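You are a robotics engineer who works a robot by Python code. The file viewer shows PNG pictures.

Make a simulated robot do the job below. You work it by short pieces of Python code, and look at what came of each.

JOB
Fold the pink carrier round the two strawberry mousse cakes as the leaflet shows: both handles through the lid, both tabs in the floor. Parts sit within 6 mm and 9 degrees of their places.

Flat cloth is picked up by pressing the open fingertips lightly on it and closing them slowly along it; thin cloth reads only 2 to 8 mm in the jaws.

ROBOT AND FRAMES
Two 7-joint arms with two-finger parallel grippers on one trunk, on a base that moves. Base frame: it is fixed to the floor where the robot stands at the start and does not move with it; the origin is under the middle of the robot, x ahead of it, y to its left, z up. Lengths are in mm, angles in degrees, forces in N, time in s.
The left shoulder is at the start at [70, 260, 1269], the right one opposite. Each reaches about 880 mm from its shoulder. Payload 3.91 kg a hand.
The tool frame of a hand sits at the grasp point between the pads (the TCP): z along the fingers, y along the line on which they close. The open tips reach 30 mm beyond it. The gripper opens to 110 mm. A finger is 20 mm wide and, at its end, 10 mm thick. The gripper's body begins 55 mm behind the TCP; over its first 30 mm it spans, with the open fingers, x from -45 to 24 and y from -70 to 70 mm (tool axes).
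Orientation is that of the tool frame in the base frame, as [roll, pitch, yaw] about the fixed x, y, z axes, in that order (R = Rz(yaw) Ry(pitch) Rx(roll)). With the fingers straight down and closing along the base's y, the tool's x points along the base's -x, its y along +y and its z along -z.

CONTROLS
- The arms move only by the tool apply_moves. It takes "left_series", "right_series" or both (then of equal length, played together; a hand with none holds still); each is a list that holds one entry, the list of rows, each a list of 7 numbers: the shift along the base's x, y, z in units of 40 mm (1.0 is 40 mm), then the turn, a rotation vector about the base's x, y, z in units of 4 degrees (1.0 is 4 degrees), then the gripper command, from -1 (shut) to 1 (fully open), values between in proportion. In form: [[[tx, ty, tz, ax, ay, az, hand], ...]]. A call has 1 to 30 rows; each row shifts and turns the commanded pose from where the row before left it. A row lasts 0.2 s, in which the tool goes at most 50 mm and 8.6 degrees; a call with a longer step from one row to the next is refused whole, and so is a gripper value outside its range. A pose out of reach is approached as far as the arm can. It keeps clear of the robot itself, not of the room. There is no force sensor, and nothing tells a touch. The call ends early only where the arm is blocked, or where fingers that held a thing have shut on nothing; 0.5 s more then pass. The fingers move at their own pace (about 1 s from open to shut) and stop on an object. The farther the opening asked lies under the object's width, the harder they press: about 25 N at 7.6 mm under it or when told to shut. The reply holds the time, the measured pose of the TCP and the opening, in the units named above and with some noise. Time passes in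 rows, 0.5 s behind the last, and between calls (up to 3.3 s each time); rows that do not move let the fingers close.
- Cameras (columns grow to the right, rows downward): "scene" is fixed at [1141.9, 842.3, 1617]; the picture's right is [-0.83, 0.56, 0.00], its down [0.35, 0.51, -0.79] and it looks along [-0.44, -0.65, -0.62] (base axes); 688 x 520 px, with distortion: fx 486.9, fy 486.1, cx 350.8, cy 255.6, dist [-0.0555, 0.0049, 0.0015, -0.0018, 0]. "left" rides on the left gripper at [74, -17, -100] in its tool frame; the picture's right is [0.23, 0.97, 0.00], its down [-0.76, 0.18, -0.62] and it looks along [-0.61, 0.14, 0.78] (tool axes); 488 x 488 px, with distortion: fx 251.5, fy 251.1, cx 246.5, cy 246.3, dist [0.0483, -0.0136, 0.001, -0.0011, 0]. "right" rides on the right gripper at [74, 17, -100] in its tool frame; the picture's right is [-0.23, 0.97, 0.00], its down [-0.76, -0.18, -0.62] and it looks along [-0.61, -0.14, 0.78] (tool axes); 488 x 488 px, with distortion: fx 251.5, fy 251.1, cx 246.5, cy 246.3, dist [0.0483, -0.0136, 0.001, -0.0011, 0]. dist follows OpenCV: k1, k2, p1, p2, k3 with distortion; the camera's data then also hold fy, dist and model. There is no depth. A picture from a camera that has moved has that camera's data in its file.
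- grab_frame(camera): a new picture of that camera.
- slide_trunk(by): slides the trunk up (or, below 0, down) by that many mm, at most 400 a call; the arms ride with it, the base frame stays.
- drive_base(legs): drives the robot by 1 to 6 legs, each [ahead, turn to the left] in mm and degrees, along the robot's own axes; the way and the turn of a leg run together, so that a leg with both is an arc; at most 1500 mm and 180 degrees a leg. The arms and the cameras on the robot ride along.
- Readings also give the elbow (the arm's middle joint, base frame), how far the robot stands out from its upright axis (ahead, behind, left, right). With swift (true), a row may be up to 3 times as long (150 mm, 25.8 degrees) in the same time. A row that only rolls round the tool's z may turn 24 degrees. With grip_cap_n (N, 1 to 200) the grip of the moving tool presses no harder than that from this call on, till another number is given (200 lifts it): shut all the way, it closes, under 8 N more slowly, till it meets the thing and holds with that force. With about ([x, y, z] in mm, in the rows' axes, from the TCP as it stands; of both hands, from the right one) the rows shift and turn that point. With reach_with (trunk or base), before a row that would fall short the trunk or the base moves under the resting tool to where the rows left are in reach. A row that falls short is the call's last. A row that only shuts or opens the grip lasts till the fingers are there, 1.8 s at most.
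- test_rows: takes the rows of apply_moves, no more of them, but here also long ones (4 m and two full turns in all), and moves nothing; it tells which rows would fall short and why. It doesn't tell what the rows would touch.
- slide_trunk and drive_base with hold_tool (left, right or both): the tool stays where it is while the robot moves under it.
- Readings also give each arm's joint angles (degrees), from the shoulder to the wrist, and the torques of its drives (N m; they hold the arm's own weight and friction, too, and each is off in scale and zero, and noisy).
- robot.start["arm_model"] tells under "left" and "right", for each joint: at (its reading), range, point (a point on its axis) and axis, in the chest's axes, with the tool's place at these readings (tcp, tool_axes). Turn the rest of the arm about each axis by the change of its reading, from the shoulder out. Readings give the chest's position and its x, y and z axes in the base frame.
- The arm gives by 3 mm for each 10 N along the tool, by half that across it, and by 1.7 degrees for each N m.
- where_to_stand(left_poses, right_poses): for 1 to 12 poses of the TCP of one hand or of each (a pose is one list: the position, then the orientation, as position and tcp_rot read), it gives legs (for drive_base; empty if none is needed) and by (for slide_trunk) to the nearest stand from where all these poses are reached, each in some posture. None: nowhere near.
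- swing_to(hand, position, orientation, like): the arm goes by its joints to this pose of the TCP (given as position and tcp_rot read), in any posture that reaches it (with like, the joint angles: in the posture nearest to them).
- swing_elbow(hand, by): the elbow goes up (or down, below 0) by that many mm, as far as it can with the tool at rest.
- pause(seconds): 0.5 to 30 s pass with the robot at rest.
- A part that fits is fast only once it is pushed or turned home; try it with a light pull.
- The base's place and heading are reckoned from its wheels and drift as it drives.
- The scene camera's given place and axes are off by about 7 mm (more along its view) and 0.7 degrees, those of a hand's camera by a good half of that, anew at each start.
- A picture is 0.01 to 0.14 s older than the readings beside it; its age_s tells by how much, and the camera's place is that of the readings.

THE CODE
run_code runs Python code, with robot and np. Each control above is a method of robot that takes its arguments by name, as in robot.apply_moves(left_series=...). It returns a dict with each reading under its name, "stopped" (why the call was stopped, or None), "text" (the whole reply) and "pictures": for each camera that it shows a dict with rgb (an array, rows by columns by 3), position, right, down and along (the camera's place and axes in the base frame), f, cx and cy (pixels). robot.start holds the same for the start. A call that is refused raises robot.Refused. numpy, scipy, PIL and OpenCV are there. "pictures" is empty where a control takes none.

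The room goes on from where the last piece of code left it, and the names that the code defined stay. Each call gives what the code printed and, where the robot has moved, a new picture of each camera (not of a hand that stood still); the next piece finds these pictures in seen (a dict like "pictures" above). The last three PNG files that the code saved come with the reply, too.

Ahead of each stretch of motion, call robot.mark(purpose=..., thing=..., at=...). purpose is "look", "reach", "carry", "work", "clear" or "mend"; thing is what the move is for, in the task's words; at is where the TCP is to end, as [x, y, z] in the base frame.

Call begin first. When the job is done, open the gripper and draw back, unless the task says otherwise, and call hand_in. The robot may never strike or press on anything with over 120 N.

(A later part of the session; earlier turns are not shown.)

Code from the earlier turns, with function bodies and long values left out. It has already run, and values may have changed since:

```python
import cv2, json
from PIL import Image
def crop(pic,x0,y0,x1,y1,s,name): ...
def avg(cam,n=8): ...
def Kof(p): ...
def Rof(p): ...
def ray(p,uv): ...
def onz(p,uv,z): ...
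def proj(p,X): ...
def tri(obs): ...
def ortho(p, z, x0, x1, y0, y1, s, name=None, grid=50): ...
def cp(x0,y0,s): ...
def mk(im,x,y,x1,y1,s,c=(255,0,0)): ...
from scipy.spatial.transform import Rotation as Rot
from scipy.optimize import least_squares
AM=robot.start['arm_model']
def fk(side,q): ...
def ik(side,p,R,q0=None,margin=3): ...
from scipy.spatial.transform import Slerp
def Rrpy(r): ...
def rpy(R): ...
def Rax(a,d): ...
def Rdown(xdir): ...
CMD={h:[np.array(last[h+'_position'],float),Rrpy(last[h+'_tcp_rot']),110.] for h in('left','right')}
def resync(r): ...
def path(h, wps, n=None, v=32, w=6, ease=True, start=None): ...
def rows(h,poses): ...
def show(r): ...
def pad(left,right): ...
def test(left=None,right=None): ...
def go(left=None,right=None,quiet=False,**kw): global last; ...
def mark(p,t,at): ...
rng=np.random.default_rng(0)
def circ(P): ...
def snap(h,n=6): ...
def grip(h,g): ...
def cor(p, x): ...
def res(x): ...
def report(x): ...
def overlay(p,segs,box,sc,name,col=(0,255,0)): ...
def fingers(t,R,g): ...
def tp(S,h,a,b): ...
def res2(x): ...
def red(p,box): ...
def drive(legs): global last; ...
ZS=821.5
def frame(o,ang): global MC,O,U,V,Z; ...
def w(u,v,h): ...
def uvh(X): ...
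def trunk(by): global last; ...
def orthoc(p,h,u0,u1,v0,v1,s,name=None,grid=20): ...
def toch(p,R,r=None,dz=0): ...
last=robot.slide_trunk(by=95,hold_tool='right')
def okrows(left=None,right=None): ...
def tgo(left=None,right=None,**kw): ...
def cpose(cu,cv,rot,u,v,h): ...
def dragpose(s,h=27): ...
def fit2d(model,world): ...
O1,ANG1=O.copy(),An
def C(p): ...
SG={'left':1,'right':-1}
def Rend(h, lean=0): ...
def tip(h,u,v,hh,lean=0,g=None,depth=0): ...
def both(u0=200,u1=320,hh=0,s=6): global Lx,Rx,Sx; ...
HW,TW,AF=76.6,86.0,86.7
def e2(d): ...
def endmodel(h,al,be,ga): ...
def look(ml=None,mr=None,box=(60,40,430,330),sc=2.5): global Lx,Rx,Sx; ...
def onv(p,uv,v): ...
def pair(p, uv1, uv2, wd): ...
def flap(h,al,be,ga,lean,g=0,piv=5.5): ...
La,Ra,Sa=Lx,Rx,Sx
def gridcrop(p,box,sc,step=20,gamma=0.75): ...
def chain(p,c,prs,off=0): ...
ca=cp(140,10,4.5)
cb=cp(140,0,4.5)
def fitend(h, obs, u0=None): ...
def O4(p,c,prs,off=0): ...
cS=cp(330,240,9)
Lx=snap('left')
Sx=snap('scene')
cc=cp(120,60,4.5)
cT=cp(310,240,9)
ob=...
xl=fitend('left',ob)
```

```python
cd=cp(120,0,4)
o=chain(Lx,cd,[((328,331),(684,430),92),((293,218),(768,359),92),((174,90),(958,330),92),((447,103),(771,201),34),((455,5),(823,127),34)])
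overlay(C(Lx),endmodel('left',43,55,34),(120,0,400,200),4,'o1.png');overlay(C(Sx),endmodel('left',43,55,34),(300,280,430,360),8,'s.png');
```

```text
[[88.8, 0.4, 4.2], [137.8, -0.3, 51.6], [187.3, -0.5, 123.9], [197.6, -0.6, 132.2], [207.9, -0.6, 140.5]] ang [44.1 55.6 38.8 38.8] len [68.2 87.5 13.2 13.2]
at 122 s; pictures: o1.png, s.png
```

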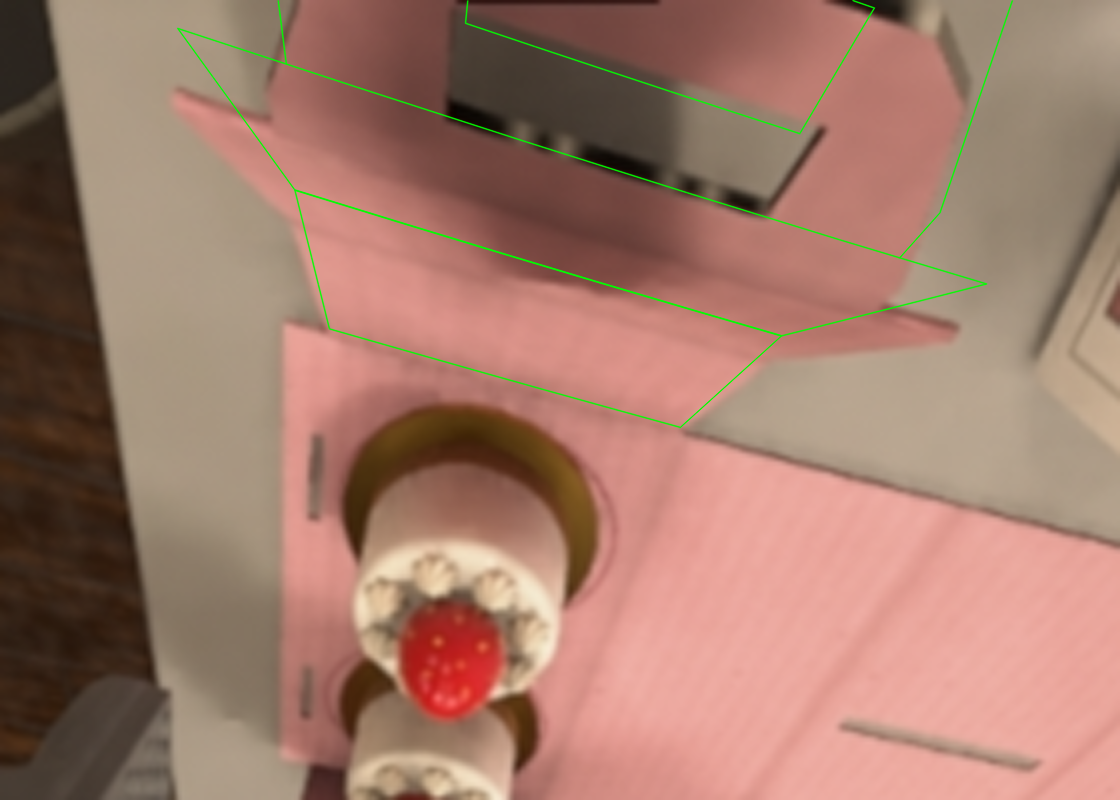

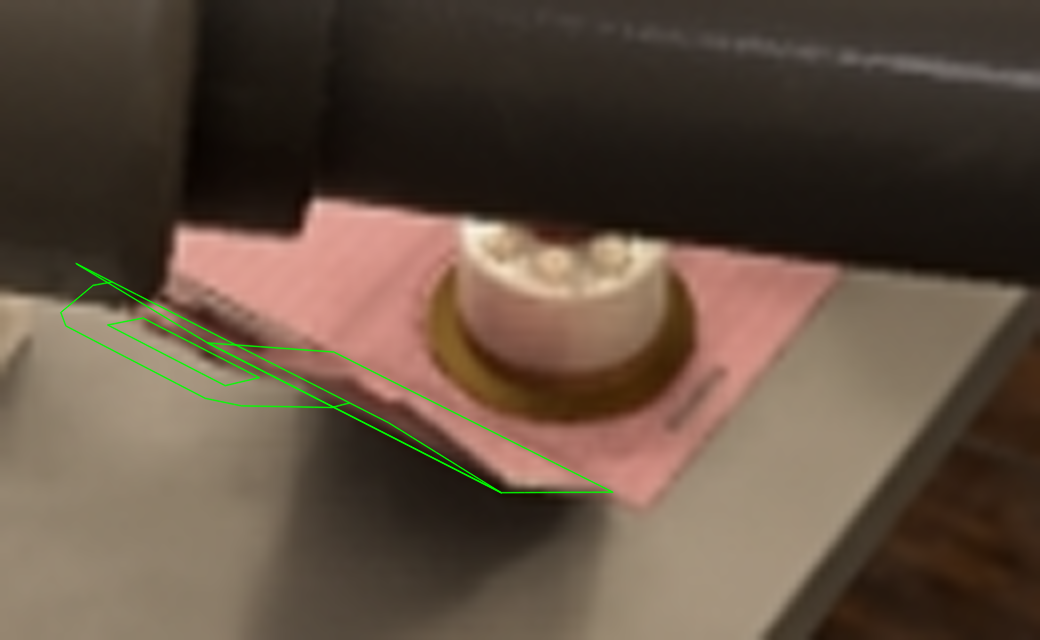

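```python
def Rfront(ga=90,yaw=0,pitch=0):
    x=e2(ga)[0]*U+e2(ga)[1]*Z;R=np.c_[x,np.cross(V,x),V]
    return Rax(Z,-yaw)@Rax(U,pitch)@R   # yaw>0: comes from the front left; pitch>0: from above
def Lf(al,be,ga,g=0,vt=-5,d=12.5):
    K=np.array([AF,-0.8])+HW*e2(al)+TW*e2(be)+d*e2(ga);return [w(K[0],vt-30,K[1]),Rfront(ga),g]
def Ltrap(u,g,yaw,hh=88.3,vt=-5):
    R=Rfront(90,yaw);side=Rax(Z,-yaw)@U
    return [w(u,vt,hh)-side*g/2-30*R[:,2],R,g]
print(uvh(O+Rfront(90,30)[:,2]),uvh(O+Rfront(90,0,20)[:,2]))
def simq(h,poses,q=None,every=3):
    q=np.array(last[h+'_joint angles'] if q is None else q)
    for i,(p,R,g) in enumerate(poses):
        q,e=ik(h,*toch(p,R),q)
        if i%every==0 or i==len(poses)-1 or e>1:
            el=np.array(last['chest axes']).T@fk(h,q)[2][3]+last['chest position'];print(i,q.round(),round(e,1),'elbow',uvh(el).round())
    return q
pre=Lf(46.5,56.5,39,40,vt=-62)
R0_=CMD['left'][1];sl=Slerp([0,1],Rot.from_matrix([R0_,pre[1]]))
p1=path('left',[(w(150,-45,225),sl(0.25).as_matrix(),65),(w(178,-105,195),sl(0.7).as_matrix(),45),pre],v=26,w=6.5)
p2=path('left',[Lf(46.5,56.5,39,40),Lf(70,90,65),Lf(88,130,85),Lf(88,179,90),Ltrap(4,30,32),Ltrap(4,100,32),Ltrap(4,60,0)],start=p1[-1],v=45,w=10)
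print(len(p1),len(p2));q=simq('left',p1+p2);print(okrows(left=p1),okrows(left=p1+p2))
```

```text
[-0.5        0.8660254  0.       ] [ 4.16422802e-14  9.39692621e-01 -3.42020143e-01]
19 17
0 [ 102.   37. -110.  120.  -51.    3.   81.] 0.0 elbow [465. -90. 507.]
3 [ 108.   34. -111.  133.  -56.  -12.   90.] 0.0 elbow [447. -87. 540.]
5 [ 129.   14. -144.  141.  -29.  -28.   96.] 4.0 elbow [334. -99. 662.]
6 [ 128.    9. -144.  141.  -33.  -31.   99.] 23.8 elbow [306. -93. 662.]
7 [ 127.    4. -144.  141.  -37.  -35.  104.] 44.2 elbow [268. -85. 656.]
8 [ 125.   -5. -144.  141.  -46.  -40.  114.] 63.3 elbow [213. -79. 641.]
9 [ 120.  -17. -144.  141.  -61.  -42.  134.] 79.1 elbow [132. -82. 606.]
10 [ 111.  -20. -143.  141.  -81.  -44.  149.] 90.8 elbow [115. -66. 549.]
11 [ 111.  -20. -144.  141.  -81.  -44.  147.] 102.3 elbow [115. -67. 550.]
12 [ 112.  -20. -144.  141.  -81.  -44.  144.] 114.8 elbow [115. -68. 554.]
13 [ 112.  -20. -144.  141.  -81.  -44.  141.] 129.2 elbow [115. -69. 557.]
14 [ 113.  -20. -144.  141.  -81.  -43.  139.] 144.9 elbow [115. -70. 559.]
15 [ 113.  -20. -144.  141.  -81.  -43.  137.] 161.1 elbow [115. -70. 560.]
16 [ 113.  -20. -144.  141.  -81.  -43.  135.] 176.5 elbow [115. -70. 561.]
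17 [ 113.  -20. -144.  141.  -81.  -43.  133.] 190.4 elbow [115. -70. 561.]
18 [ 113.  -20. -144.  141.  -81.  -44.  131.] 201.9 elbow [115. -70. 561.]
19 [  41.   38.  -75.  141.  -81. -112.   27.] 74.6 elbow [ 469. -189.  216.]
20 [  47.   37.  -81.  138.  -81. -112.   32.] 67.8 elbow [ 465. -168.  234.]
21 [  49.   35.  -82.  136.  -81. -112.   26.] 64.4 elbow [ 455. -158.  236.]
22 [  44.   32.  -74.  138.  -81. -112.    9.] 62.2 elbow [ 437. -165.  212.]
23 [  40.   27.  -67.  139.  -81. -112.   -9.] 63.8 elbow [ 407. -171.  187.]
24 [  42.   22.  -70.  135.  -81. -112.  -18.] 70.9 elbow [ 373. -154.  185.]
25 [  87.   -3. -143.  121.   -0. -112.  -30.] 65.9 elbow [225. -28. 403.]
26 [  79.   -8. -144.  111.   -1. -112.  -34.] 58.8 elbow [192. -41. 355.]
27 [  76.   -9. -144.  107.   -9. -112.  -30.] 47.3 elbow [183. -50. 333.]
28 [  77.   -9. -144.  110.  -27. -112.  -14.] 35.0 elbow [183. -48. 339.]
29 [  77.   -9. -144.  111.  -46. -112.    2.] 32.1 elbow [182. -47. 343.]
30 [  77.  -11. -144.  112.  -56. -112.   10.] 35.0 elbow [172. -49. 344.]
31 [  77.  -13. -144.  111.  -44. -112.   -1.] 32.0 elbow [157. -54. 340.]
32 [  76.  -13. -144.  109.  -28. -112.  -14.] 34.6 elbow [159. -54. 336.]
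33 [  75.  -13. -144.  107.  -16. -112.  -24.] 39.8 elbow [159. -56. 332.]
34 [  75.  -13. -144.  104.   -6. -112.  -32.] 44.9 elbow [159. -58. 327.]
35 [  74.  -13. -144.  101.   -0. -112.  -38.] 48.9 elbow [159. -60. 322.]
left hand would fall short: row 7, 8, 9, 10, 11, 12, 13, 14, 15, 16, 17, 19 (row 7: joint 4 at its end (1 is at the shoulder); short by 9.0 mm and 5.0 degrees; another posture of the arm reaches the last pose; with reach_with the robot looks for a place from which the rows are in reach)
left hand would fall short: row 6, 7, 8, 9, 10, 11, 12, 13, 14, 15, 16, 17, 18, 19, 20, 21, 22, 23, 24, 25, 26, 27, 28, 29, 30 (row 6: joint 4 at its end (1 is at the shoulder); short by 9.0 mm and 5.0 degrees; another posture of the arm reaches the last pose; with reach_with the robot looks for a place from which the rows are in reach)
False False
at 122 s; pictures: scene
```

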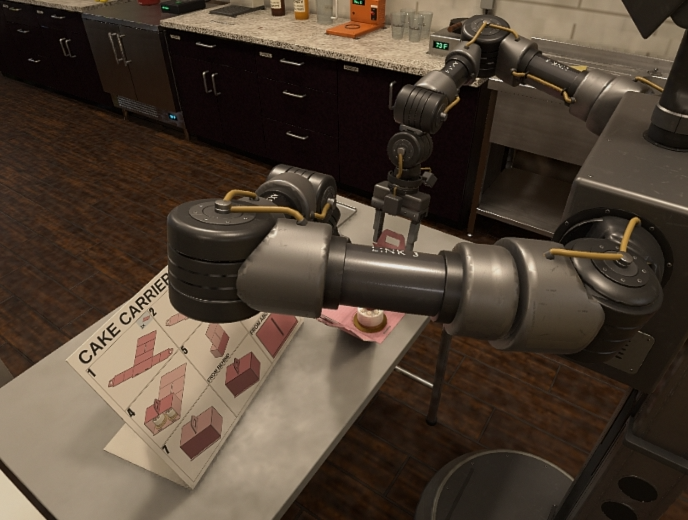

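```python
def marg(h,q):
    lo,hi=np.array(AM[h]['range']).T;return np.min(np.minimum(q-lo,hi-q))
def chw(x,r=None):
    r=r or last;return np.array(r['chest axes']).T@x+r['chest position']
def sols(h,pose,n=30,dz=0,dv=0):
    lo,hi=np.array(AM[h]['range']).T;out=[]
    for i in range(n):
        q,e=ik(h,*toch(pose[0]+dv*V,pose[1],dz=dz),rng.uniform(lo,hi))
        if e<1 and all(np.abs(q-x).max()>14 for x in out): out.append(q)
    out.sort(key=lambda q:q[2])
    for q in out: print('  ',q.round(),'m',round(marg(h,q)),'elbow',(uvh(chw(fk(h,q)[2][3]))+[0,-dv,dz]).round())
    return out
for nm,ps in[('pre',pre),('mid',Lf(88,130,85)),('centre',Lf(88,179,90)),('yaw',Ltrap(4,100,32))]:
    print(nm);sols('left',ps)
```

```text
pre
   [  -0.   31.  -79.  132.   81.   -8. -140.] m 3 elbow [ 425. -399.  107.]
   [ -13.   26.  -60.  132.   64.   -7. -140.] m 12 elbow [ 402. -465.  102.]
   [ -33.    2.  -19.  132.   16.   -7. -140.] m 12 elbow [ 258. -584.  115.]
   [ -35.   -8.   -8.  132.    1.   -7. -140.] m 12 elbow [ 200. -593.  125.]
   [ -35.  -20.    5.  132.  -17.   -7. -140.] m 3 elbow [ 130. -583.  140.]
mid
   [  8.   3. -77. 115.  81. -13. 163.] m 3 elbow [ 250. -343.   74.]
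   [-10.  -5. -54. 117.  52.  -7. 159.] m 13 elbow [ 200. -449.   76.]
   [-23. -18. -34. 118.  24.  -4. 153.] m 5 elbow [ 122. -516.  112.]
centre
   [ -1.  -2. -67. 100.  66.  -3. 169.] m 3 elbow [ 216. -397.   71.]
   [-10.  -7. -54. 102.  51.   2. 164.] m 8 elbow [ 188. -446.   78.]
   [-19. -15. -39. 103.  32.   7. 157.] m 8 elbow [ 140. -495.   99.]
yaw
   [  23.   19.  -98.  108.   63.  -17. -168.] m 4 elbow [ 352. -264.  107.]
   [-18.  -4. -28. 111.  -7.  -8. 169.] m 3 elbow [ 217. -496.   82.]
at 122 s; pictures: none, as the robot has not moved
```

```python
clr=[w(150,-50,235),CMD['left'][1],44]
qs=simq('left',path('left',[clr]),every=99)
sw=Ltrap(215,44,0,175,-85)
qe,e=ik('left',*toch(sw[0],sw[1]),[-25,5,-35,125,30,-7,160]);print(qe.round(),e)
sols('left',sw,20)
for t in np.linspace(0,1,9):
    p_,R_,pt=fk('left',qs+(qe-qs)*t);print(round(t,2),'tcp',uvh(chw(p_)).round(),'wrist',uvh(chw(pt[5])).round(),'elbow',uvh(chw(pt[3])).round())
p2=path('left',[Ltrap(210,44,0,130,-60),Ltrap(210,44,0,130),Ltrap(70,44,0,171),Lf(88,130,90),Lf(88,179,90),Ltrap(4,30,27),Ltrap(4,110,27),Ltrap(4,60,0)],start=sw,v=45,w=10)
simq('left',p2,qe,every=2);
```

```text
0 [ 103.   38. -109.  120.  -50.    7.   82.] 0.0 elbow [472. -95. 508.]
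2 [ 107.   41. -108.  129.  -52.    7.   89.] 0.0 elbow [ 486. -109.  527.]
[-32.   9. -32. 141.  32. -11. 162.] 0.00023448094359732955
   [-29.  14. -38. 141.  39. -11. 161.] m 3 elbow [ 327. -563.  111.]
   [-40. -20.   2. 141. -15. -12. 169.] m 3 elbow [ 128. -607.  156.]
0.0 tcp [150. -50. 235.] wrist [230. -50. 407.] elbow [ 486. -109.  527.]
0.12 tcp [  54. -111.  216.] wrist [180. -75. 354.] elbow [464. -84. 440.]
0.25 tcp [ -22. -167.  236.] wrist [ 140. -110.  317.] elbow [441. -86. 345.]
0.38 tcp [ -68. -198.  282.] wrist [ 114. -143.  293.] elbow [ 418. -119.  253.]
0.5 tcp [ -79. -190.  331.] wrist [ 103. -171.  278.] elbow [ 394. -181.  172.]
0.62 tcp [ -52. -150.  355.] wrist [ 107. -193.  261.] elbow [ 371. -266.  113.]
0.75 tcp [   7. -104.  333.] wrist [ 126. -217.  236.] elbow [ 348. -367.   81.]
0.88 tcp [ 93. -83. 266.] wrist [ 156. -251.  205.] elbow [ 325. -476.   82.]
1.0 tcp [ 193. -115.  175.] wrist [ 193. -305.  175.] elbow [ 302. -581.  115.]
0 [-31.  10. -32. 135.  32.  -8. 166.] 0.0 elbow [ 307. -574.  113.]
2 [-26.   3. -22. 128.  21. -10. 169.] 0.0 elbow [ 266. -545.   96.]
4 [-20.  -3. -24. 125.  21. -13. 163.] 0.0 elbow [ 223. -507.   85.]
6 [-22. -17. -34. 123.  25.  -8. 147.] 0.0 elbow [ 131. -514.  108.]
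8 [-21. -18. -34. 104.  25.   7. 154.] 0.0 elbow [ 121. -507.  110.]
10 [-18.  -5. -33. 110.  12.  -4. 165.] 0.0 elbow [ 205. -493.   83.]
12 [-21.  -8. -29. 110.  -1.  -6. 163.] 0.0 elbow [ 187. -508.   90.]
14 [-24. -19. -30. 105.  10.   4. 153.] 0.0 elbow [ 120. -523.  116.]
16 [-20. -20. -38.  99.  29.  10. 154.] 0.0 elbow [ 111. -495.  111.]
at 122 s; pictures: none, as the robot has not moved
```

```python
sw=Ltrap(212,44,0,160,-75)
qe,e=ik('left',*toch(sw[0],sw[1]),[-25,5,-35,125,30,-7,160]);print(qe.round(),round(e,1))
res_=[]
for lean in(25,45,65,85):
  for yw in(0,20,40):
    for pu,pv,ph in[(150,-70,215),(200,-80,215),(260,-80,215),(150,-110,170),(230,-110,170)]:
        R=Rax(Z,-yw)@Rend('left',lean);st=[w(pu,pv,ph),R,44]
        q=np.array(last['left_joint angles']);bad=0
        for p_,R_,_ in path('left',[st],n=4):
            q,e=ik('left',*toch(p_,R_),q);bad=max(bad,e)
        if bad>1: continue
        T_=np.array([uvh(chw(fk('left',q+(qe-q)*t)[0])) for t in np.linspace(0,1,9)])
        a,b=T_[0],T_[-1];tt=np.clip((T_-a)@(b-a)/((b-a)@(b-a)),0,1);dev=np.linalg.norm(T_-a-np.outer(tt,b-a),axis=1)
        res_.append((dev.max().round(),lean,yw,(pu,pv,ph),T_[dev.argmax()].round(),T_[:,1].max().round(),T_[:,2].min().round(),q.round()))
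for r in sorted(res_,key=lambda r:r[0])[:14]:print(r)
```

```text
[-30.  10. -32. 137.  32. -10. 164.] 0.0
(np.float64(145.0), 85, 0, (150, -70, 215), array([  20., -103.,  270.]), np.float64(-70.0), np.float64(160.0), array([  68.,   62., -105.,  119.,    3.,   31.,   57.]))
(np.float64(156.0), 85, 0, (150, -110, 170), array([  17., -119.,  250.]), np.float64(-83.0), np.float64(160.0), array([  62.,   62., -109.,  120.,    5.,   30.,   49.]))
(np.float64(171.0), 85, 20, (150, -70, 215), array([  -5., -115.,  272.]), np.float64(-70.0), np.float64(160.0), array([  73.,   54., -103.,  108.,  -11.,   52.,   53.]))
(np.float64(172.0), 85, 0, (230, -110, 170), array([  42., -106.,  247.]), np.float64(-84.0), np.float64(160.0), array([  65.,   71., -112.,  115.,    4.,   43.,   48.]))
(np.float64(173.0), 85, 0, (260, -80, 215), array([ 48., -97., 258.]), np.float64(-80.0), np.float64(160.0), array([  72.,   74., -110.,  113.,    1.,   49.,   55.]))
(np.float64(176.0), 85, 0, (200, -80, 215), array([  33., -108.,  262.]), np.float64(-80.0), np.float64(160.0), array([  70.,   68., -107.,  118.,    3.,   38.,   55.]))
(np.float64(180.0), 65, 0, (150, -70, 215), array([  -8., -120.,  285.]), np.float64(-70.0), np.float64(160.0), array([  82.,   61., -106.,  126.,  -16.,   16.,   62.]))
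(np.float64(184.0), 85, 20, (150, -110, 170), array([ -10., -133.,  257.]), np.float64(-81.0), np.float64(160.0), array([  69.,   55., -108.,  110.,  -10.,   49.,   45.]))
(np.float64(186.0), 65, 0, (150, -110, 170), array([  -7., -134.,  266.]), np.float64(-81.0), np.float64(160.0), array([  75.,   62., -110.,  129.,  -13.,   12.,   54.]))
(np.float64(201.0), 85, 20, (260, -80, 215), array([  17., -111.,  262.]), np.float64(-79.0), np.float64(160.0), array([  78.,   65., -109.,  103.,  -18.,   67.,   43.]))
(np.float64(202.0), 65, 0, (230, -110, 170), array([  18., -117.,  265.]), np.float64(-82.0), np.float64(160.0), array([  79.,   73., -113.,  124.,  -16.,   26.,   49.]))
(np.float64(204.0), 85, 20, (200, -80, 215), array([   6., -123.,  262.]), np.float64(-78.0), np.float64(160.0), array([  75.,   60., -106.,  107.,  -13.,   58.,   49.]))
(np.float64(204.0), 85, 20, (230, -110, 170), array([   4., -141.,  235.]), np.float64(-82.0), np.float64(160.0), array([  72.,   62., -111.,  106.,  -14.,   61.,   40.]))
(np.float64(205.0), 65, 0, (260, -80, 215), array([  20., -109.,  275.]), np.float64(-78.0), np.float64(160.0), array([  87.,   75., -111.,  121.,  -22.,   34.,   53.]))
at 122 s; pictures: none, as the robot has not moved
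```

```python
import inspect
look((46.5,56.5,39),(94.4,119,74))
Image.fromarray(cv2.resize(Sx['rgb'],None,fx=2,fy=2,interpolation=cv2.INTER_CUBIC)).save('full.png')
print(last['text'])
import os;print(sorted(os.listdir('.')))
```

```text
left tip [131.6  -0.7 167.1]
right tip [-45.5   0.2 153.8]
time_s: 122.2
left_position: [795.1, 281.9, 1015.7]
left_tcp_rot: [179.9, 25.2, 23.6]
left_finger_gap: 79.8
left_joint angles: [101.0, 37.0, -110.0, 116.8, -49.3, 6.7, 79.9]
left_joint torques: [18.2, -1.22, 10.89, 0.81, 0.82, -0.04, 0.02]
left_elbow: [1056.4, 491.1, 1321.5]
right_position: [614.9, 202.7, 1004.5]
right_tcp_rot: [179.9, 13.4, -156.5]
right_finger_gap: 68.7
right_joint angles: [102.0, 16.2, -109.6, 109.8, -57.5, 4.8, 94.3]
right_joint torques: [23.47, 1.36, 6.51, -0.79, 0.09, -0.32, 0.01]
right_elbow: [344.5, 121.6, 1335.2]
left joints allow a turn about the tool's z of: [250.0, -90.0]
trunk travel left (down, up): [-780.0, 160.0]
robot x, y, heading: [472.7, 657.9, -65.8]
stands out: [527.0, 284.0, 539.0, 404.0]
chest position: [474.0, 654.7, 1269.7]
chest axes: [[0.4062, -0.9138, 0.0003], [0.9138, 0.4062, -0.0001], [-0.0001, 0.0003, 1.0]]
['.link', '.mark', '.new', '.shown', 'carrier.png', 'full.png', 'g24.png', 'g31.png', 'l.png', 'leaf.png', 'now.json', 'o1.png', 'o2.png', 'o3.png', 'pics', 'printed.txt', 'r.png', 's.png']
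at 122 s; pictures: o1.png, s.png, full.png
```

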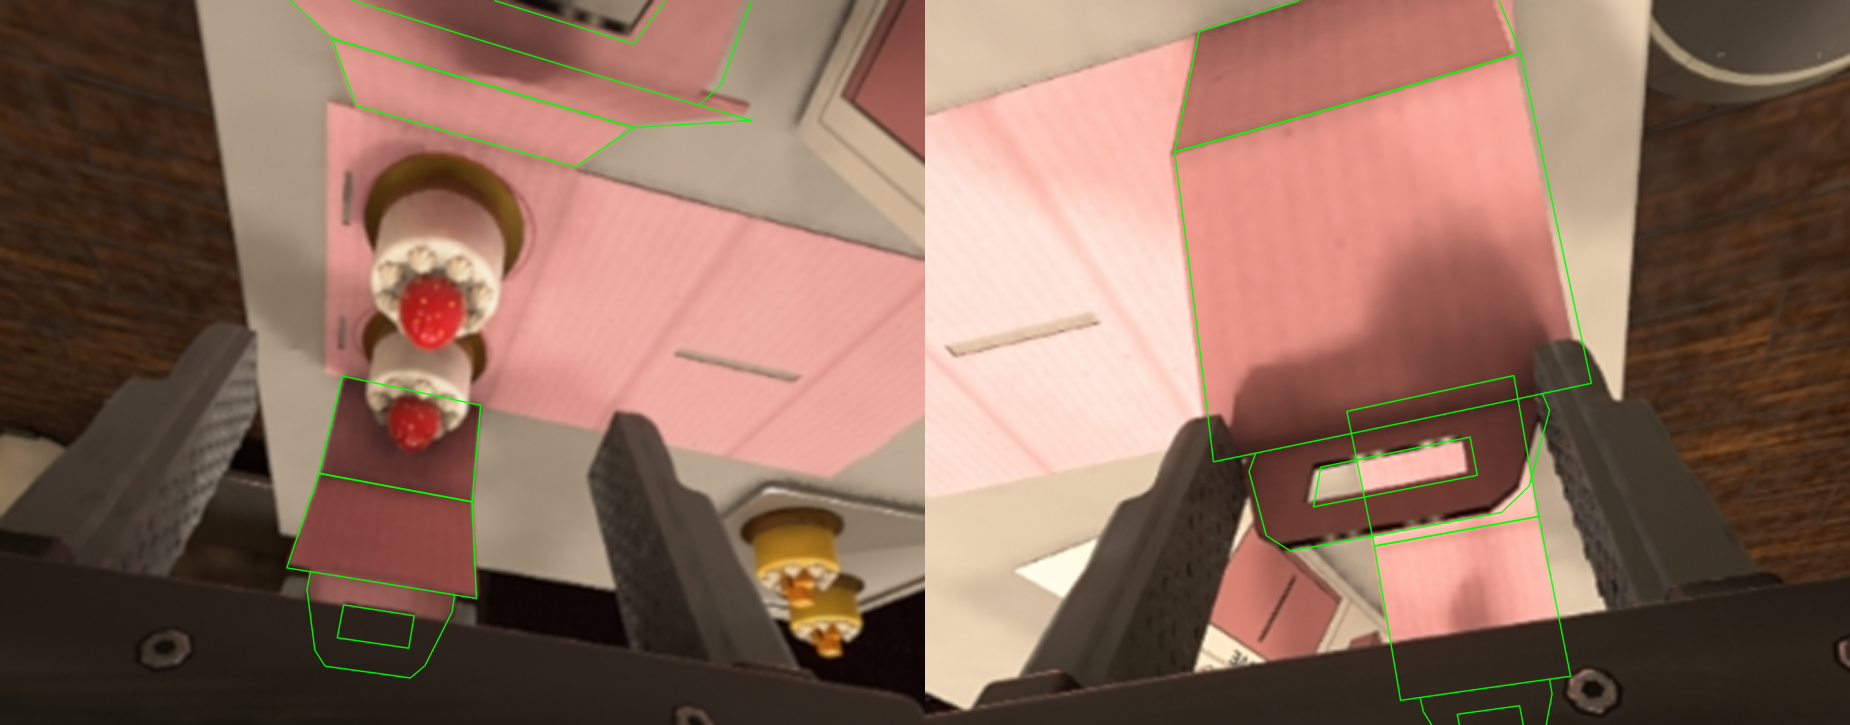

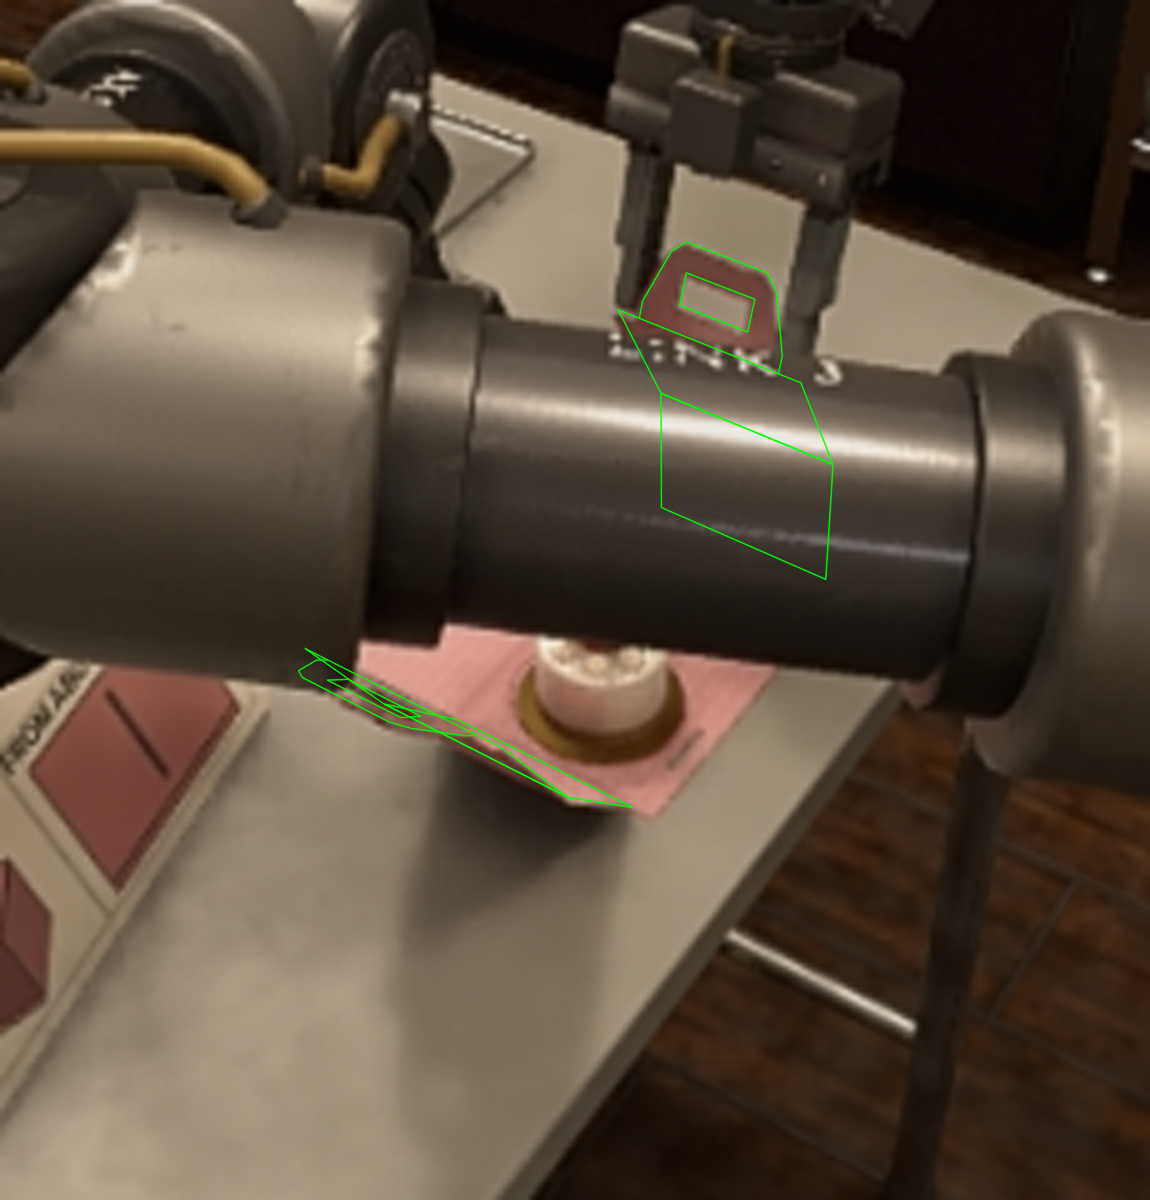

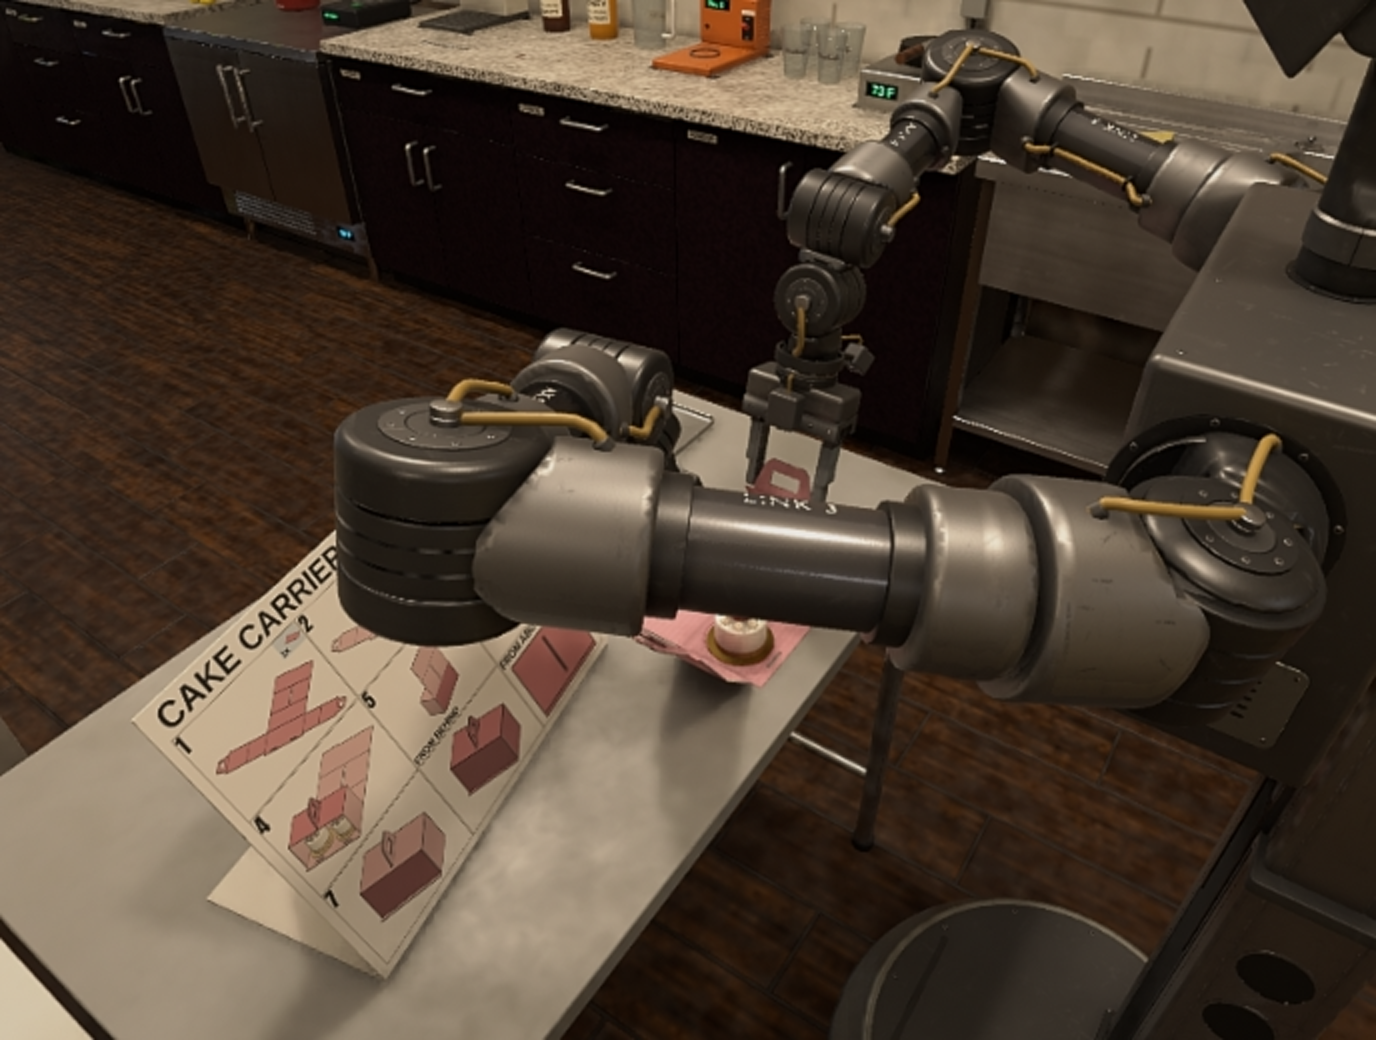

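View leaf.png

```text
The path leaf.png is not an absolute path, it should start with `/`. Maybe you meant /leaf.png?
```

View /workdir/runs/start0/leaf.png

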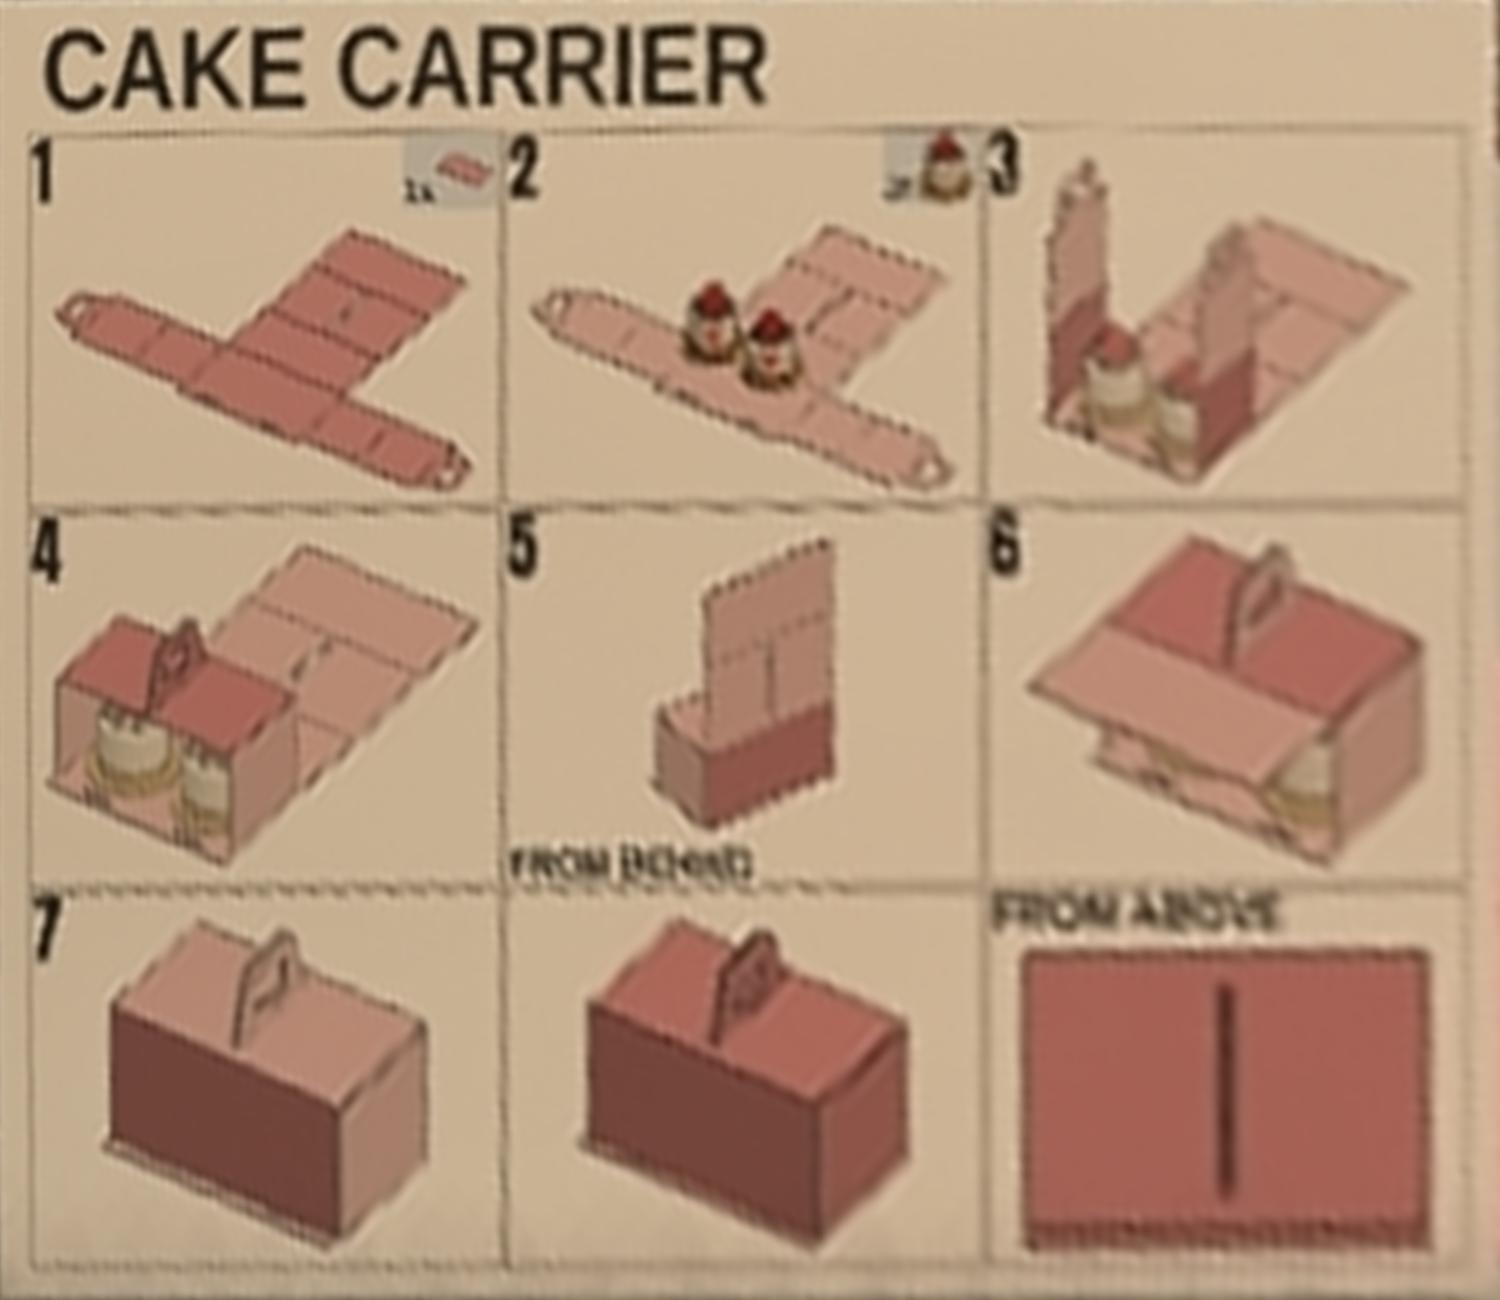

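```python
def jac(h,q):
    p0,R0,_=fk(h,q);J=np.zeros((6,7))
    for i in range(7):
        d=np.array(q,float);d[i]+=1e-3;p,R,_=fk(h,d);J[:,i]=np.r_[p-p0,4*np.degrees(Rot.from_matrix(R@R0.T).as_rotvec())]/1e-3
    return J
def newton(h,q,p,R,it=6):
    q=np.array(q,float)
    for k in range(it):
        pp,RR,_=fk(h,q);e=np.r_[p-pp,4*np.degrees(Rot.from_matrix(R@RR.T).as_rotvec())]
        if np.linalg.norm(e)<0.05:break
        q=q+np.linalg.pinv(jac(h,q),1e-4)@e
    return q
def selfm(h,q,p,R,n=45,st=7):
    out={}
    for sg in(1,-1):
        qq=q.copy();prev=None
        for k in range(n):
            nv=np.linalg.svd(jac(h,qq))[2][-1]
            if prev is None: nv=nv*np.sign(nv[0])*sg
            elif nv@prev<0: nv=-nv
            prev=nv;qq=newton(h,qq+st*nv,p,R,2);out[sg*(k+1)]=qq
    out[0]=q
    return [out[k] for k in sorted(out)]
def feas(h,poses,q=None,every=3):
    q=np.array(last[h+'_joint angles'] if q is None else q,float)
    for i,(p,R,g) in enumerate(poses):
        pc,Rc=toch(p,R);q=newton(h,q,pc,Rc)
        if i%every==0 or i==len(poses)-1:
            S=selfm(h,q,pc,Rc);m=np.array([marg(h,x) for x in S]);z=np.array([uvh(chw(fk(h,x)[2][3]))[2] for x in S])
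            iv=[];k=0
            while k<len(S):
                if m[k]>2:
                    j=k
                    while j+1<len(S) and m[j+1]>2:j+=1
                    iv.append('j1 %d..%d z %d..%d m%d'%(S[k][0],S[j][0],z[k],z[j],m[k:j+1].max()));k=j+1
                else:k+=1
            q=S[int(m.argmax())];print(i,uvh(p).round(),iv,q.round())
sw=Ltrap(212,44,0,160,-75)
print(uvh(sw[0]),uvh(CMD['left'][0]))
Rm=Slerp([0,1],Rot.from_matrix([CMD['left'][1],sw[1]]))
P=path('left',[(w(145,-30,235),Rm(0.15).as_matrix(),70),(w(180,-80,235),Rm(0.6).as_matrix(),50),sw])
feas('left',P);test(P)
```

```text
[ 190. -105.  160.] [142.67854785  -0.5        195.18923361]
0 [143.  -5. 203.] ['j1 78..120 z 391..606 m25'] [ 100.   37. -105.  119.  -55.    5.   80.]
3 [143. -23. 230.] ['j1 90..127 z 455..650 m17'] [ 103.   34. -101.  127.  -65.   -1.   85.]
6 [150. -40. 235.] ['j1 101..131 z 515..679 m8'] [ 130.   15. -138.  135.  -37.  -11.   90.]
9 [162. -57. 235.] [] [ 136.   -4. -146.  144.  -35.  -26.   96.]
12 [175. -71. 235.] [] [ 135.  -30. -152.  152.  -45.  -43.  118.]
15 [181. -83. 234.] [] [  98.  -47. -161.  166. -108.  -31.  182.]
18 [186. -93. 216.] [] [  68.  -48. -182.  167. -123.   -9.  191.]
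21 [ 188. -100.  190.] [] [  54.  -43. -194.  156. -130.   -1.  183.]
24 [ 190. -104.  166.] [] [  47.  -39. -202.  144. -136.    0.  174.]
25 [ 190. -105.  160.] [] [  46.  -38. -204.  141. -138.   -0.  172.]
left hand would fall short: row 11, 12, 13, 14, 15, 16, 17, 18, 19, 20, 21, 22, 23, 24, 25, 26 (row 11: joint 3, 4 at its end (1 is at the shoulder); short by 7.0 mm and 6.0 degrees; another posture of the arm reaches the last pose; with reach_with the robot looks for a place from which the rows are in reach)
at 122 s; pictures: scene
```

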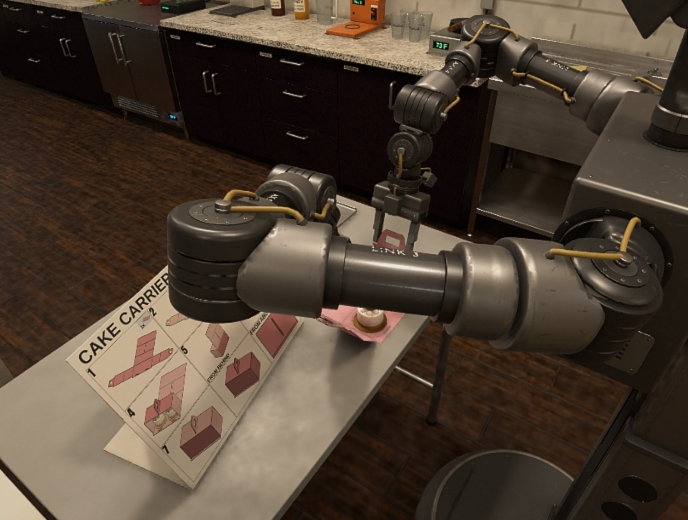

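```python
def Rh(yaw,roll,pitch=0):
    # fingers level toward +v (yaw 0) or -u (yaw 90); roll 0: camera up, 90: camera to the hand's left/back, 180: down
    return Rax(Z,-yaw)@Rax(U,pitch)@Rfront(90-roll)
print(np.abs(Rh(90,180,5)-Rend('left',85)).max(),np.abs(Rh(90,180,65)-Rend('left',25)).max())
qT=np.array([-30,10,-32,137,32,-10,164.])
for ro in(180,90,0):
    print('roll',ro);sols('left',(w(150,-110,200),Rh(80,ro,0)),25)
P=path('left',[(w(145,-40,230),Rh(90,175,50),70),(w(150,-110,200),Rh(80,150,0),50),(w(170,-110,180),Rh(40,60,0),50),sw])
feas('left',P);test(P)
```

```text
3.3306690738754696e-16 2.7755575615628914e-16
roll 180
   [  81.   56. -144.  127.   37.   21.   50.] m 3 elbow [ 566. -188.  387.]
   [  71.   61. -128.  127.   27.   22.   50.] m 17 elbow [ 581. -221.  366.]
   [ 26.  64. -64. 127.  -6.  22.  47.] m 17 elbow [ 587. -310.  281.]
   [ 13.  59. -44. 127. -17.  22.  46.] m 17 elbow [ 574. -336.  247.]
   [  5.  53. -29. 127. -29.  21.  45.] m 17 elbow [ 553. -356.  213.]
   [ -1.  25.   9. 126. -74.  19.  42.] m 10 elbow [ 422. -377.  107.]
roll 90
   [  66.   63. -120.  127.   22.   22.  -41.] m 17 elbow [ 586. -234.  356.]
   [ 40.  66. -83. 127.   4.  22. -42.] m 17 elbow [ 592. -285.  309.]
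   [ 18.  61. -51. 127. -13.  22. -44.] m 17 elbow [ 580. -326.  260.]
   [  7.  55. -32. 127. -26.  22. -45.] m 17 elbow [ 558. -352.  221.]
roll 0
   [  63.   64. -115.  127.   19.   22. -131.] m 17 elbow [ 588. -243.  348.]
   [  28.   64.  -66.  127.   -4.   22. -133.] m 17 elbow [ 588. -306.  286.]
   [   3.   50.  -23.  127.  -34.   21. -135.] m 17 elbow [ 543. -363.  199.]
0 [143.  -8. 203.] ['j1 73..119 z 369..594 m25'] [ 95.  40. -99. 118. -56.   6.  78.]
3 [145. -34. 228.] ['j1 64..121 z 337..595 m19'] [ 80.  47. -76. 125. -63.   7.  73.]
6 [146. -58. 228.] ['j1 47..116 z 273..552 m13'] [ 55.  50. -48. 130. -67.   4.  64.]
9 [148. -82. 219.] ['j1 24..104 z 189..483 m10'] [  99.   59. -131.  134.   -2.    3.   48.]
12 [ 149. -103.  207.] ['j1 6..90 z 126..424 m12'] [  7.  36.  -2. 132. -68.  10.  28.]
15 [ 150. -111.  199.] ['j1 79..0 z 384..100 m16'] [ -2.  29.   5. 127. -67.  17.   9.]
18 [ 153. -112.  194.] ['j1 79..-3 z 385..91 m10'] [ 20.  65. -60. 133.  -4.   8.  -5.]
21 [ 157. -112.  190.] ['j1 -6..75 z 85..370 m6'] [ 12.  65. -55. 137.  -1.  -3. -26.]
24 [ 161. -112.  187.] ['j1 -9..67 z 75..340 m4'] [ -1.  60. -43. 140.   2. -10. -50.]
27 [ 166. -111.  183.] ['j1 -13..59 z 74..301 m3'] [-16.  48. -27. 140.  -2. -12. -75.]
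30 [ 171. -110.  179.] ['j1 -15..50 z 80..262 m4'] [-23.  39. -21. 139.  -1. -10. -99.]
33 [ 175. -109.  175.] [] [ -27.   31.  -20.  142.    2.  -20. -121.]
36 [ 179. -108.  171.] [] [ -31.   17.  -15.  143.    1.  -24. -145.]
39 [ 184. -107.  166.] ['j1 -35..-29 z 127..116 m2'] [ -35.    3.  -11.  142.   -1.  -22. -165.]
42 [ 187. -106.  163.] [] [ -35.  -26.   15.  140.  -33.  -15. -178.]
45 [ 190. -105.  160.] [] [ -32.  -40.   28.  138.  -45.   -9. -190.]
left hand would fall short: row 28, 29, 30 (row 28: joint 7 at its end (1 is at the shoulder); short by 3.0 mm and 6.0 degrees; another posture of the arm reaches the last pose; with reach_with the robot looks for a place from which the rows are in reach)
at 122 s; pictures: scene
```

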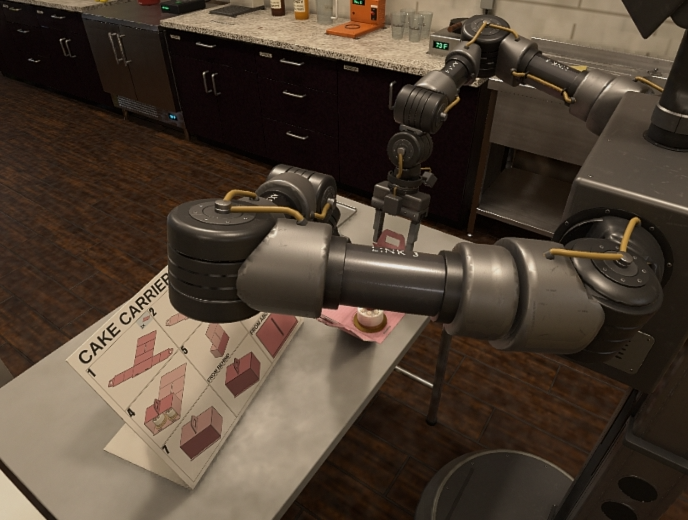

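```python
P=path('left',[(w(145,-40,230),Rh(90,185,50),70),(w(150,-110,200),Rh(72,200,0),50),(w(175,-110,175),Rh(25,270,0),46),sw],v=40,w=7.2)
print(len(P));feas('left',P,every=4);test(P)
sols('left',sw,25)
```

```text
40
0 [143. -10. 205.] ['j1 73..119 z 368..594 m25'] [ 95.  41. -99. 119. -55.   6.  80.]
4 [146. -49. 229.] ['j1 53..118 z 295..569 m16'] [ 65.  50. -59. 128. -66.   6.  81.]
8 [148. -86. 218.] ['j1 21..102 z 175..473 m10'] [  90.   62. -121.  133.   -5.    5.   75.]
12 [ 150. -110.  201.] ['j1 -2..77 z 87..377 m13'] [ -5.  23.  11. 131. -70.  12.  64.]
16 [ 157. -113.  190.] ['j1 61..-11 z 310..72 m11'] [-15.   6.  24. 132. -71.   9.  76.]
20 [ 168. -112.  181.] ['j1 45..-17 z 242..86 m8'] [-25.  35. -21. 136.  -0.  -1.  90.]
24 [ 176. -110.  174.] ['j1 -26..24 z 110..182 m4'] [-32.  19. -14. 139.  -2. -12. 105.]
28 [ 182. -108.  168.] ['j1 -31..11 z 127..150 m7'] [-34.  10. -12. 137.  -1.  -6. 126.]
32 [ 186. -107.  164.] ['j1 -35..3 z 139..124 m8'] [-36.  -0. -10. 136.  -1.  -6. 144.]
36 [ 189. -106.  161.] ['j1 -37..0 z 144..108 m7'] [-37.  -5. -11. 136.   2.  -8. 158.]
39 [ 190. -105.  160.] ['j1 -38..-3 z 146..100 m6'] [-34.   2. -22. 137.  19. -10. 165.]
every row is in reach
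   [ -2.  28. -78. 138.  81.  -7. 161.] m 3 elbow [ 412. -412.  101.]
   [-38. -10.  -9. 137.   1. -10. 167.] m 5 elbow [ 187. -605.  135.]
at 122 s; pictures: scene
```

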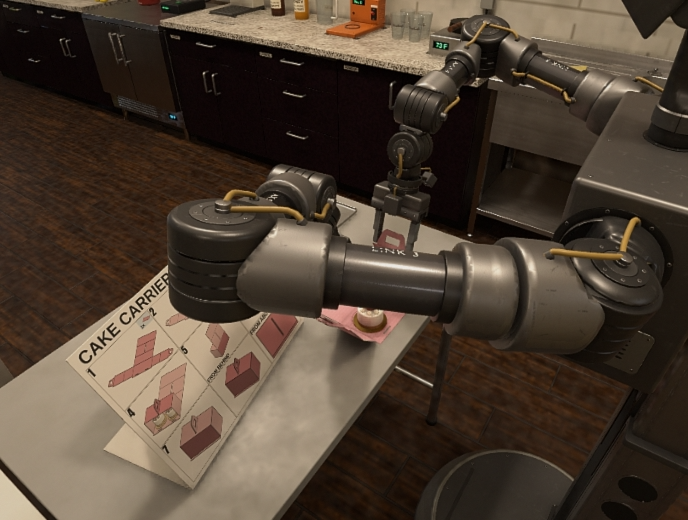

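```python
from scipy.spatial import cKDTree
def boxpts(x0,x1,y0,y1,z0,z1,st=5):
    g=[np.linspace(a,b,max(2,int(abs(b-a)/st)+1)) for a,b in((x0,x1),(y0,y1),(z0,z1))]
    P=np.stack(np.meshgrid(*g,indexing='ij'),-1);m=np.ones(P.shape[:3],bool);m[1:-1,1:-1,1:-1]=False;return P[m]
def handparts(h,g):
    cy=-17 if h=='left' else 17
    th=np.linspace(0,2*np.pi,28)
    return {'f+':np.vstack([boxpts(-10,10,g/2,g/2+10,12,30,2.5),boxpts(-10,10,g/2,g/2+14,-10,12,2.5),boxpts(-11,11,g/2,g/2+20,-55,-10,4)]),
            'f-':np.vstack([boxpts(-10,10,-g/2,-g/2-10,12,30,2.5),boxpts(-10,10,-g/2,-g/2-14,-10,12,2.5),boxpts(-11,11,-g/2,-g/2-20,-55,-10,4)]),
            'body':np.vstack([boxpts(-25,24,-70,70,-115,-55),boxpts(-45,-25,-22,22,-100,-55)]),
            'cam':boxpts(55,100,cy-20,cy+20,-135,-88),
            'wrist':np.array([[45*np.cos(t),45*np.sin(t),z] for t in th for z in np.arange(-300,-110,10)])}
def handpts(h,pose,g=None):
    return {k:v@pose[1].T+pose[0] for k,v in handparts(h,pose[2] if g is None else g).items()}
def quad(a,b,c,d,st=3):
    a,b,c,d=map(np.array,(a,b,c,d));n=int(np.linalg.norm(b-a)/st)+2;m=int(np.linalg.norm(d-a)/st)+2
    return np.linspace(np.linspace(a,b,n),np.linspace(d,c,n),m).reshape(-1,3)
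def endpts(h,al,be,ga):
    M=endmodel(h,al,be,ga);return np.vstack([quad(*M[0][:4],2),quad(*M[1][:4],2),quad(M[2][0],M[2][1],M[2][6],M[2][7],2),quad(M[2][1],M[2][2],M[2][5],M[2][6],2),quad(M[2][2],M[2][3],M[2][4],M[2][5],2)])
def clear(h,poses,obs,g=None):
    for name,X in obs.items():
        T=cKDTree(X);best=(1e9,)
        for i,p in enumerate(poses):
            for k,v in handpts(h,p,g).items():
                d=T.query(v)[0].min()
                if d<best[0]:best=(round(d,1),i,k)
        print(name,best)
sw=Ltrap(214,50,0,128,-62)
PL=path('left',[(w(145,-40,220),Rh(90,185,50),70),(w(150,-105,195),Rh(72,200,0),55),(w(175,-105,160),Rh(25,270,0),50),sw],v=40,w=7.6)
RH=np.vstack(list(handpts('right',CMD['right'],69).values()))
clear('left',PL,{'lflap':endpts('left',46.5,56.5,39),'rhand':RH})
print(len(PL),max(np.linalg.norm(r[3:6])*4 for r in rows('left',PL)))
seq=PL[3::4]+[PL[-1],Ltrap(214,50,0,128),Ltrap(150,44,0,160),Ltrap(70,44,0,171),Lf(88,130,90),Lf(88,155,90),Lf(88,179,90),Ltrap(4,110,27),Ltrap(4,110,0),Ltrap(1.5,3,0),Ltrap(15,30,0,88,-80),Ltrap(15,30,0,88,-140)]
test(seq)
```

```text
lflap (np.float64(21.2), 37, 'f+')
rhand (np.float64(147.5), 3, 'f+')
38 8.156341618875855
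left hand would fall short: row 18 (row 18: the arm would meet the robot's body; short by 14.0 mm and 12.0 degrees; another posture of the arm reaches the last pose; with reach_with the robot looks for a place from which the rows are in reach)
at 122 s; pictures: scene
```

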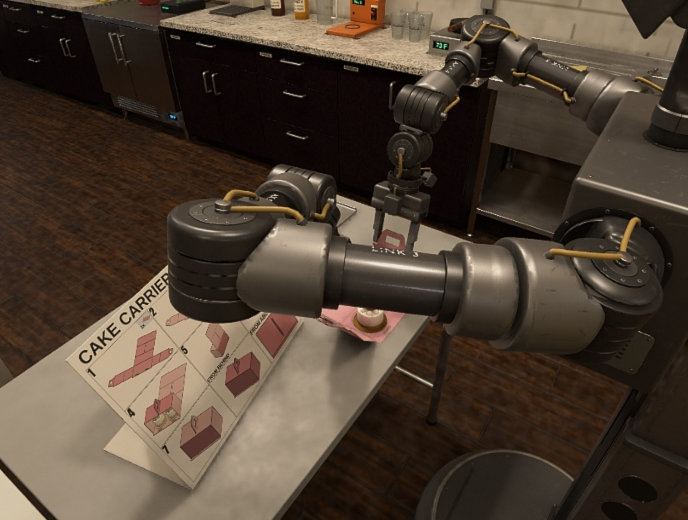

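```python
mark('reach','left handle of the carrier',sw[0])
r=tgo(PL)
look((46.5,56.5,39),(94.4,119,74),box=(0,0,488,400),sc=2)
```

```text
t 130.7 stopped: None
left [800.1, 383.9, 949.2] [76.3, -89.9, 37.3] gap 49.5 err [ 0.2  0.6 -0.3] q [-8.4, 26.9, -66.6, 130.3, 69.7, -6.7, 169.5] tq [1.47, 2.38, 4.15, 8.2, -0.58, 0.76, 0.05]
right [616.2, 201.4, 1003.6] [180.0, 13.3, -156.5] gap 68.7 err [ 0.6 -0.8  0.9] q [102.0, 16.1, -109.7, 109.8, -57.6, 4.7, 94.3] tq [22.7, 1.0, 7.0, -0.57, 0.19, -0.04, -0.01]
left tip [189.5 -62.5 127.7]
right tip [-44.9   2.  152.9]
at 131 s; pictures: scene, left, o1.png, s.png
```

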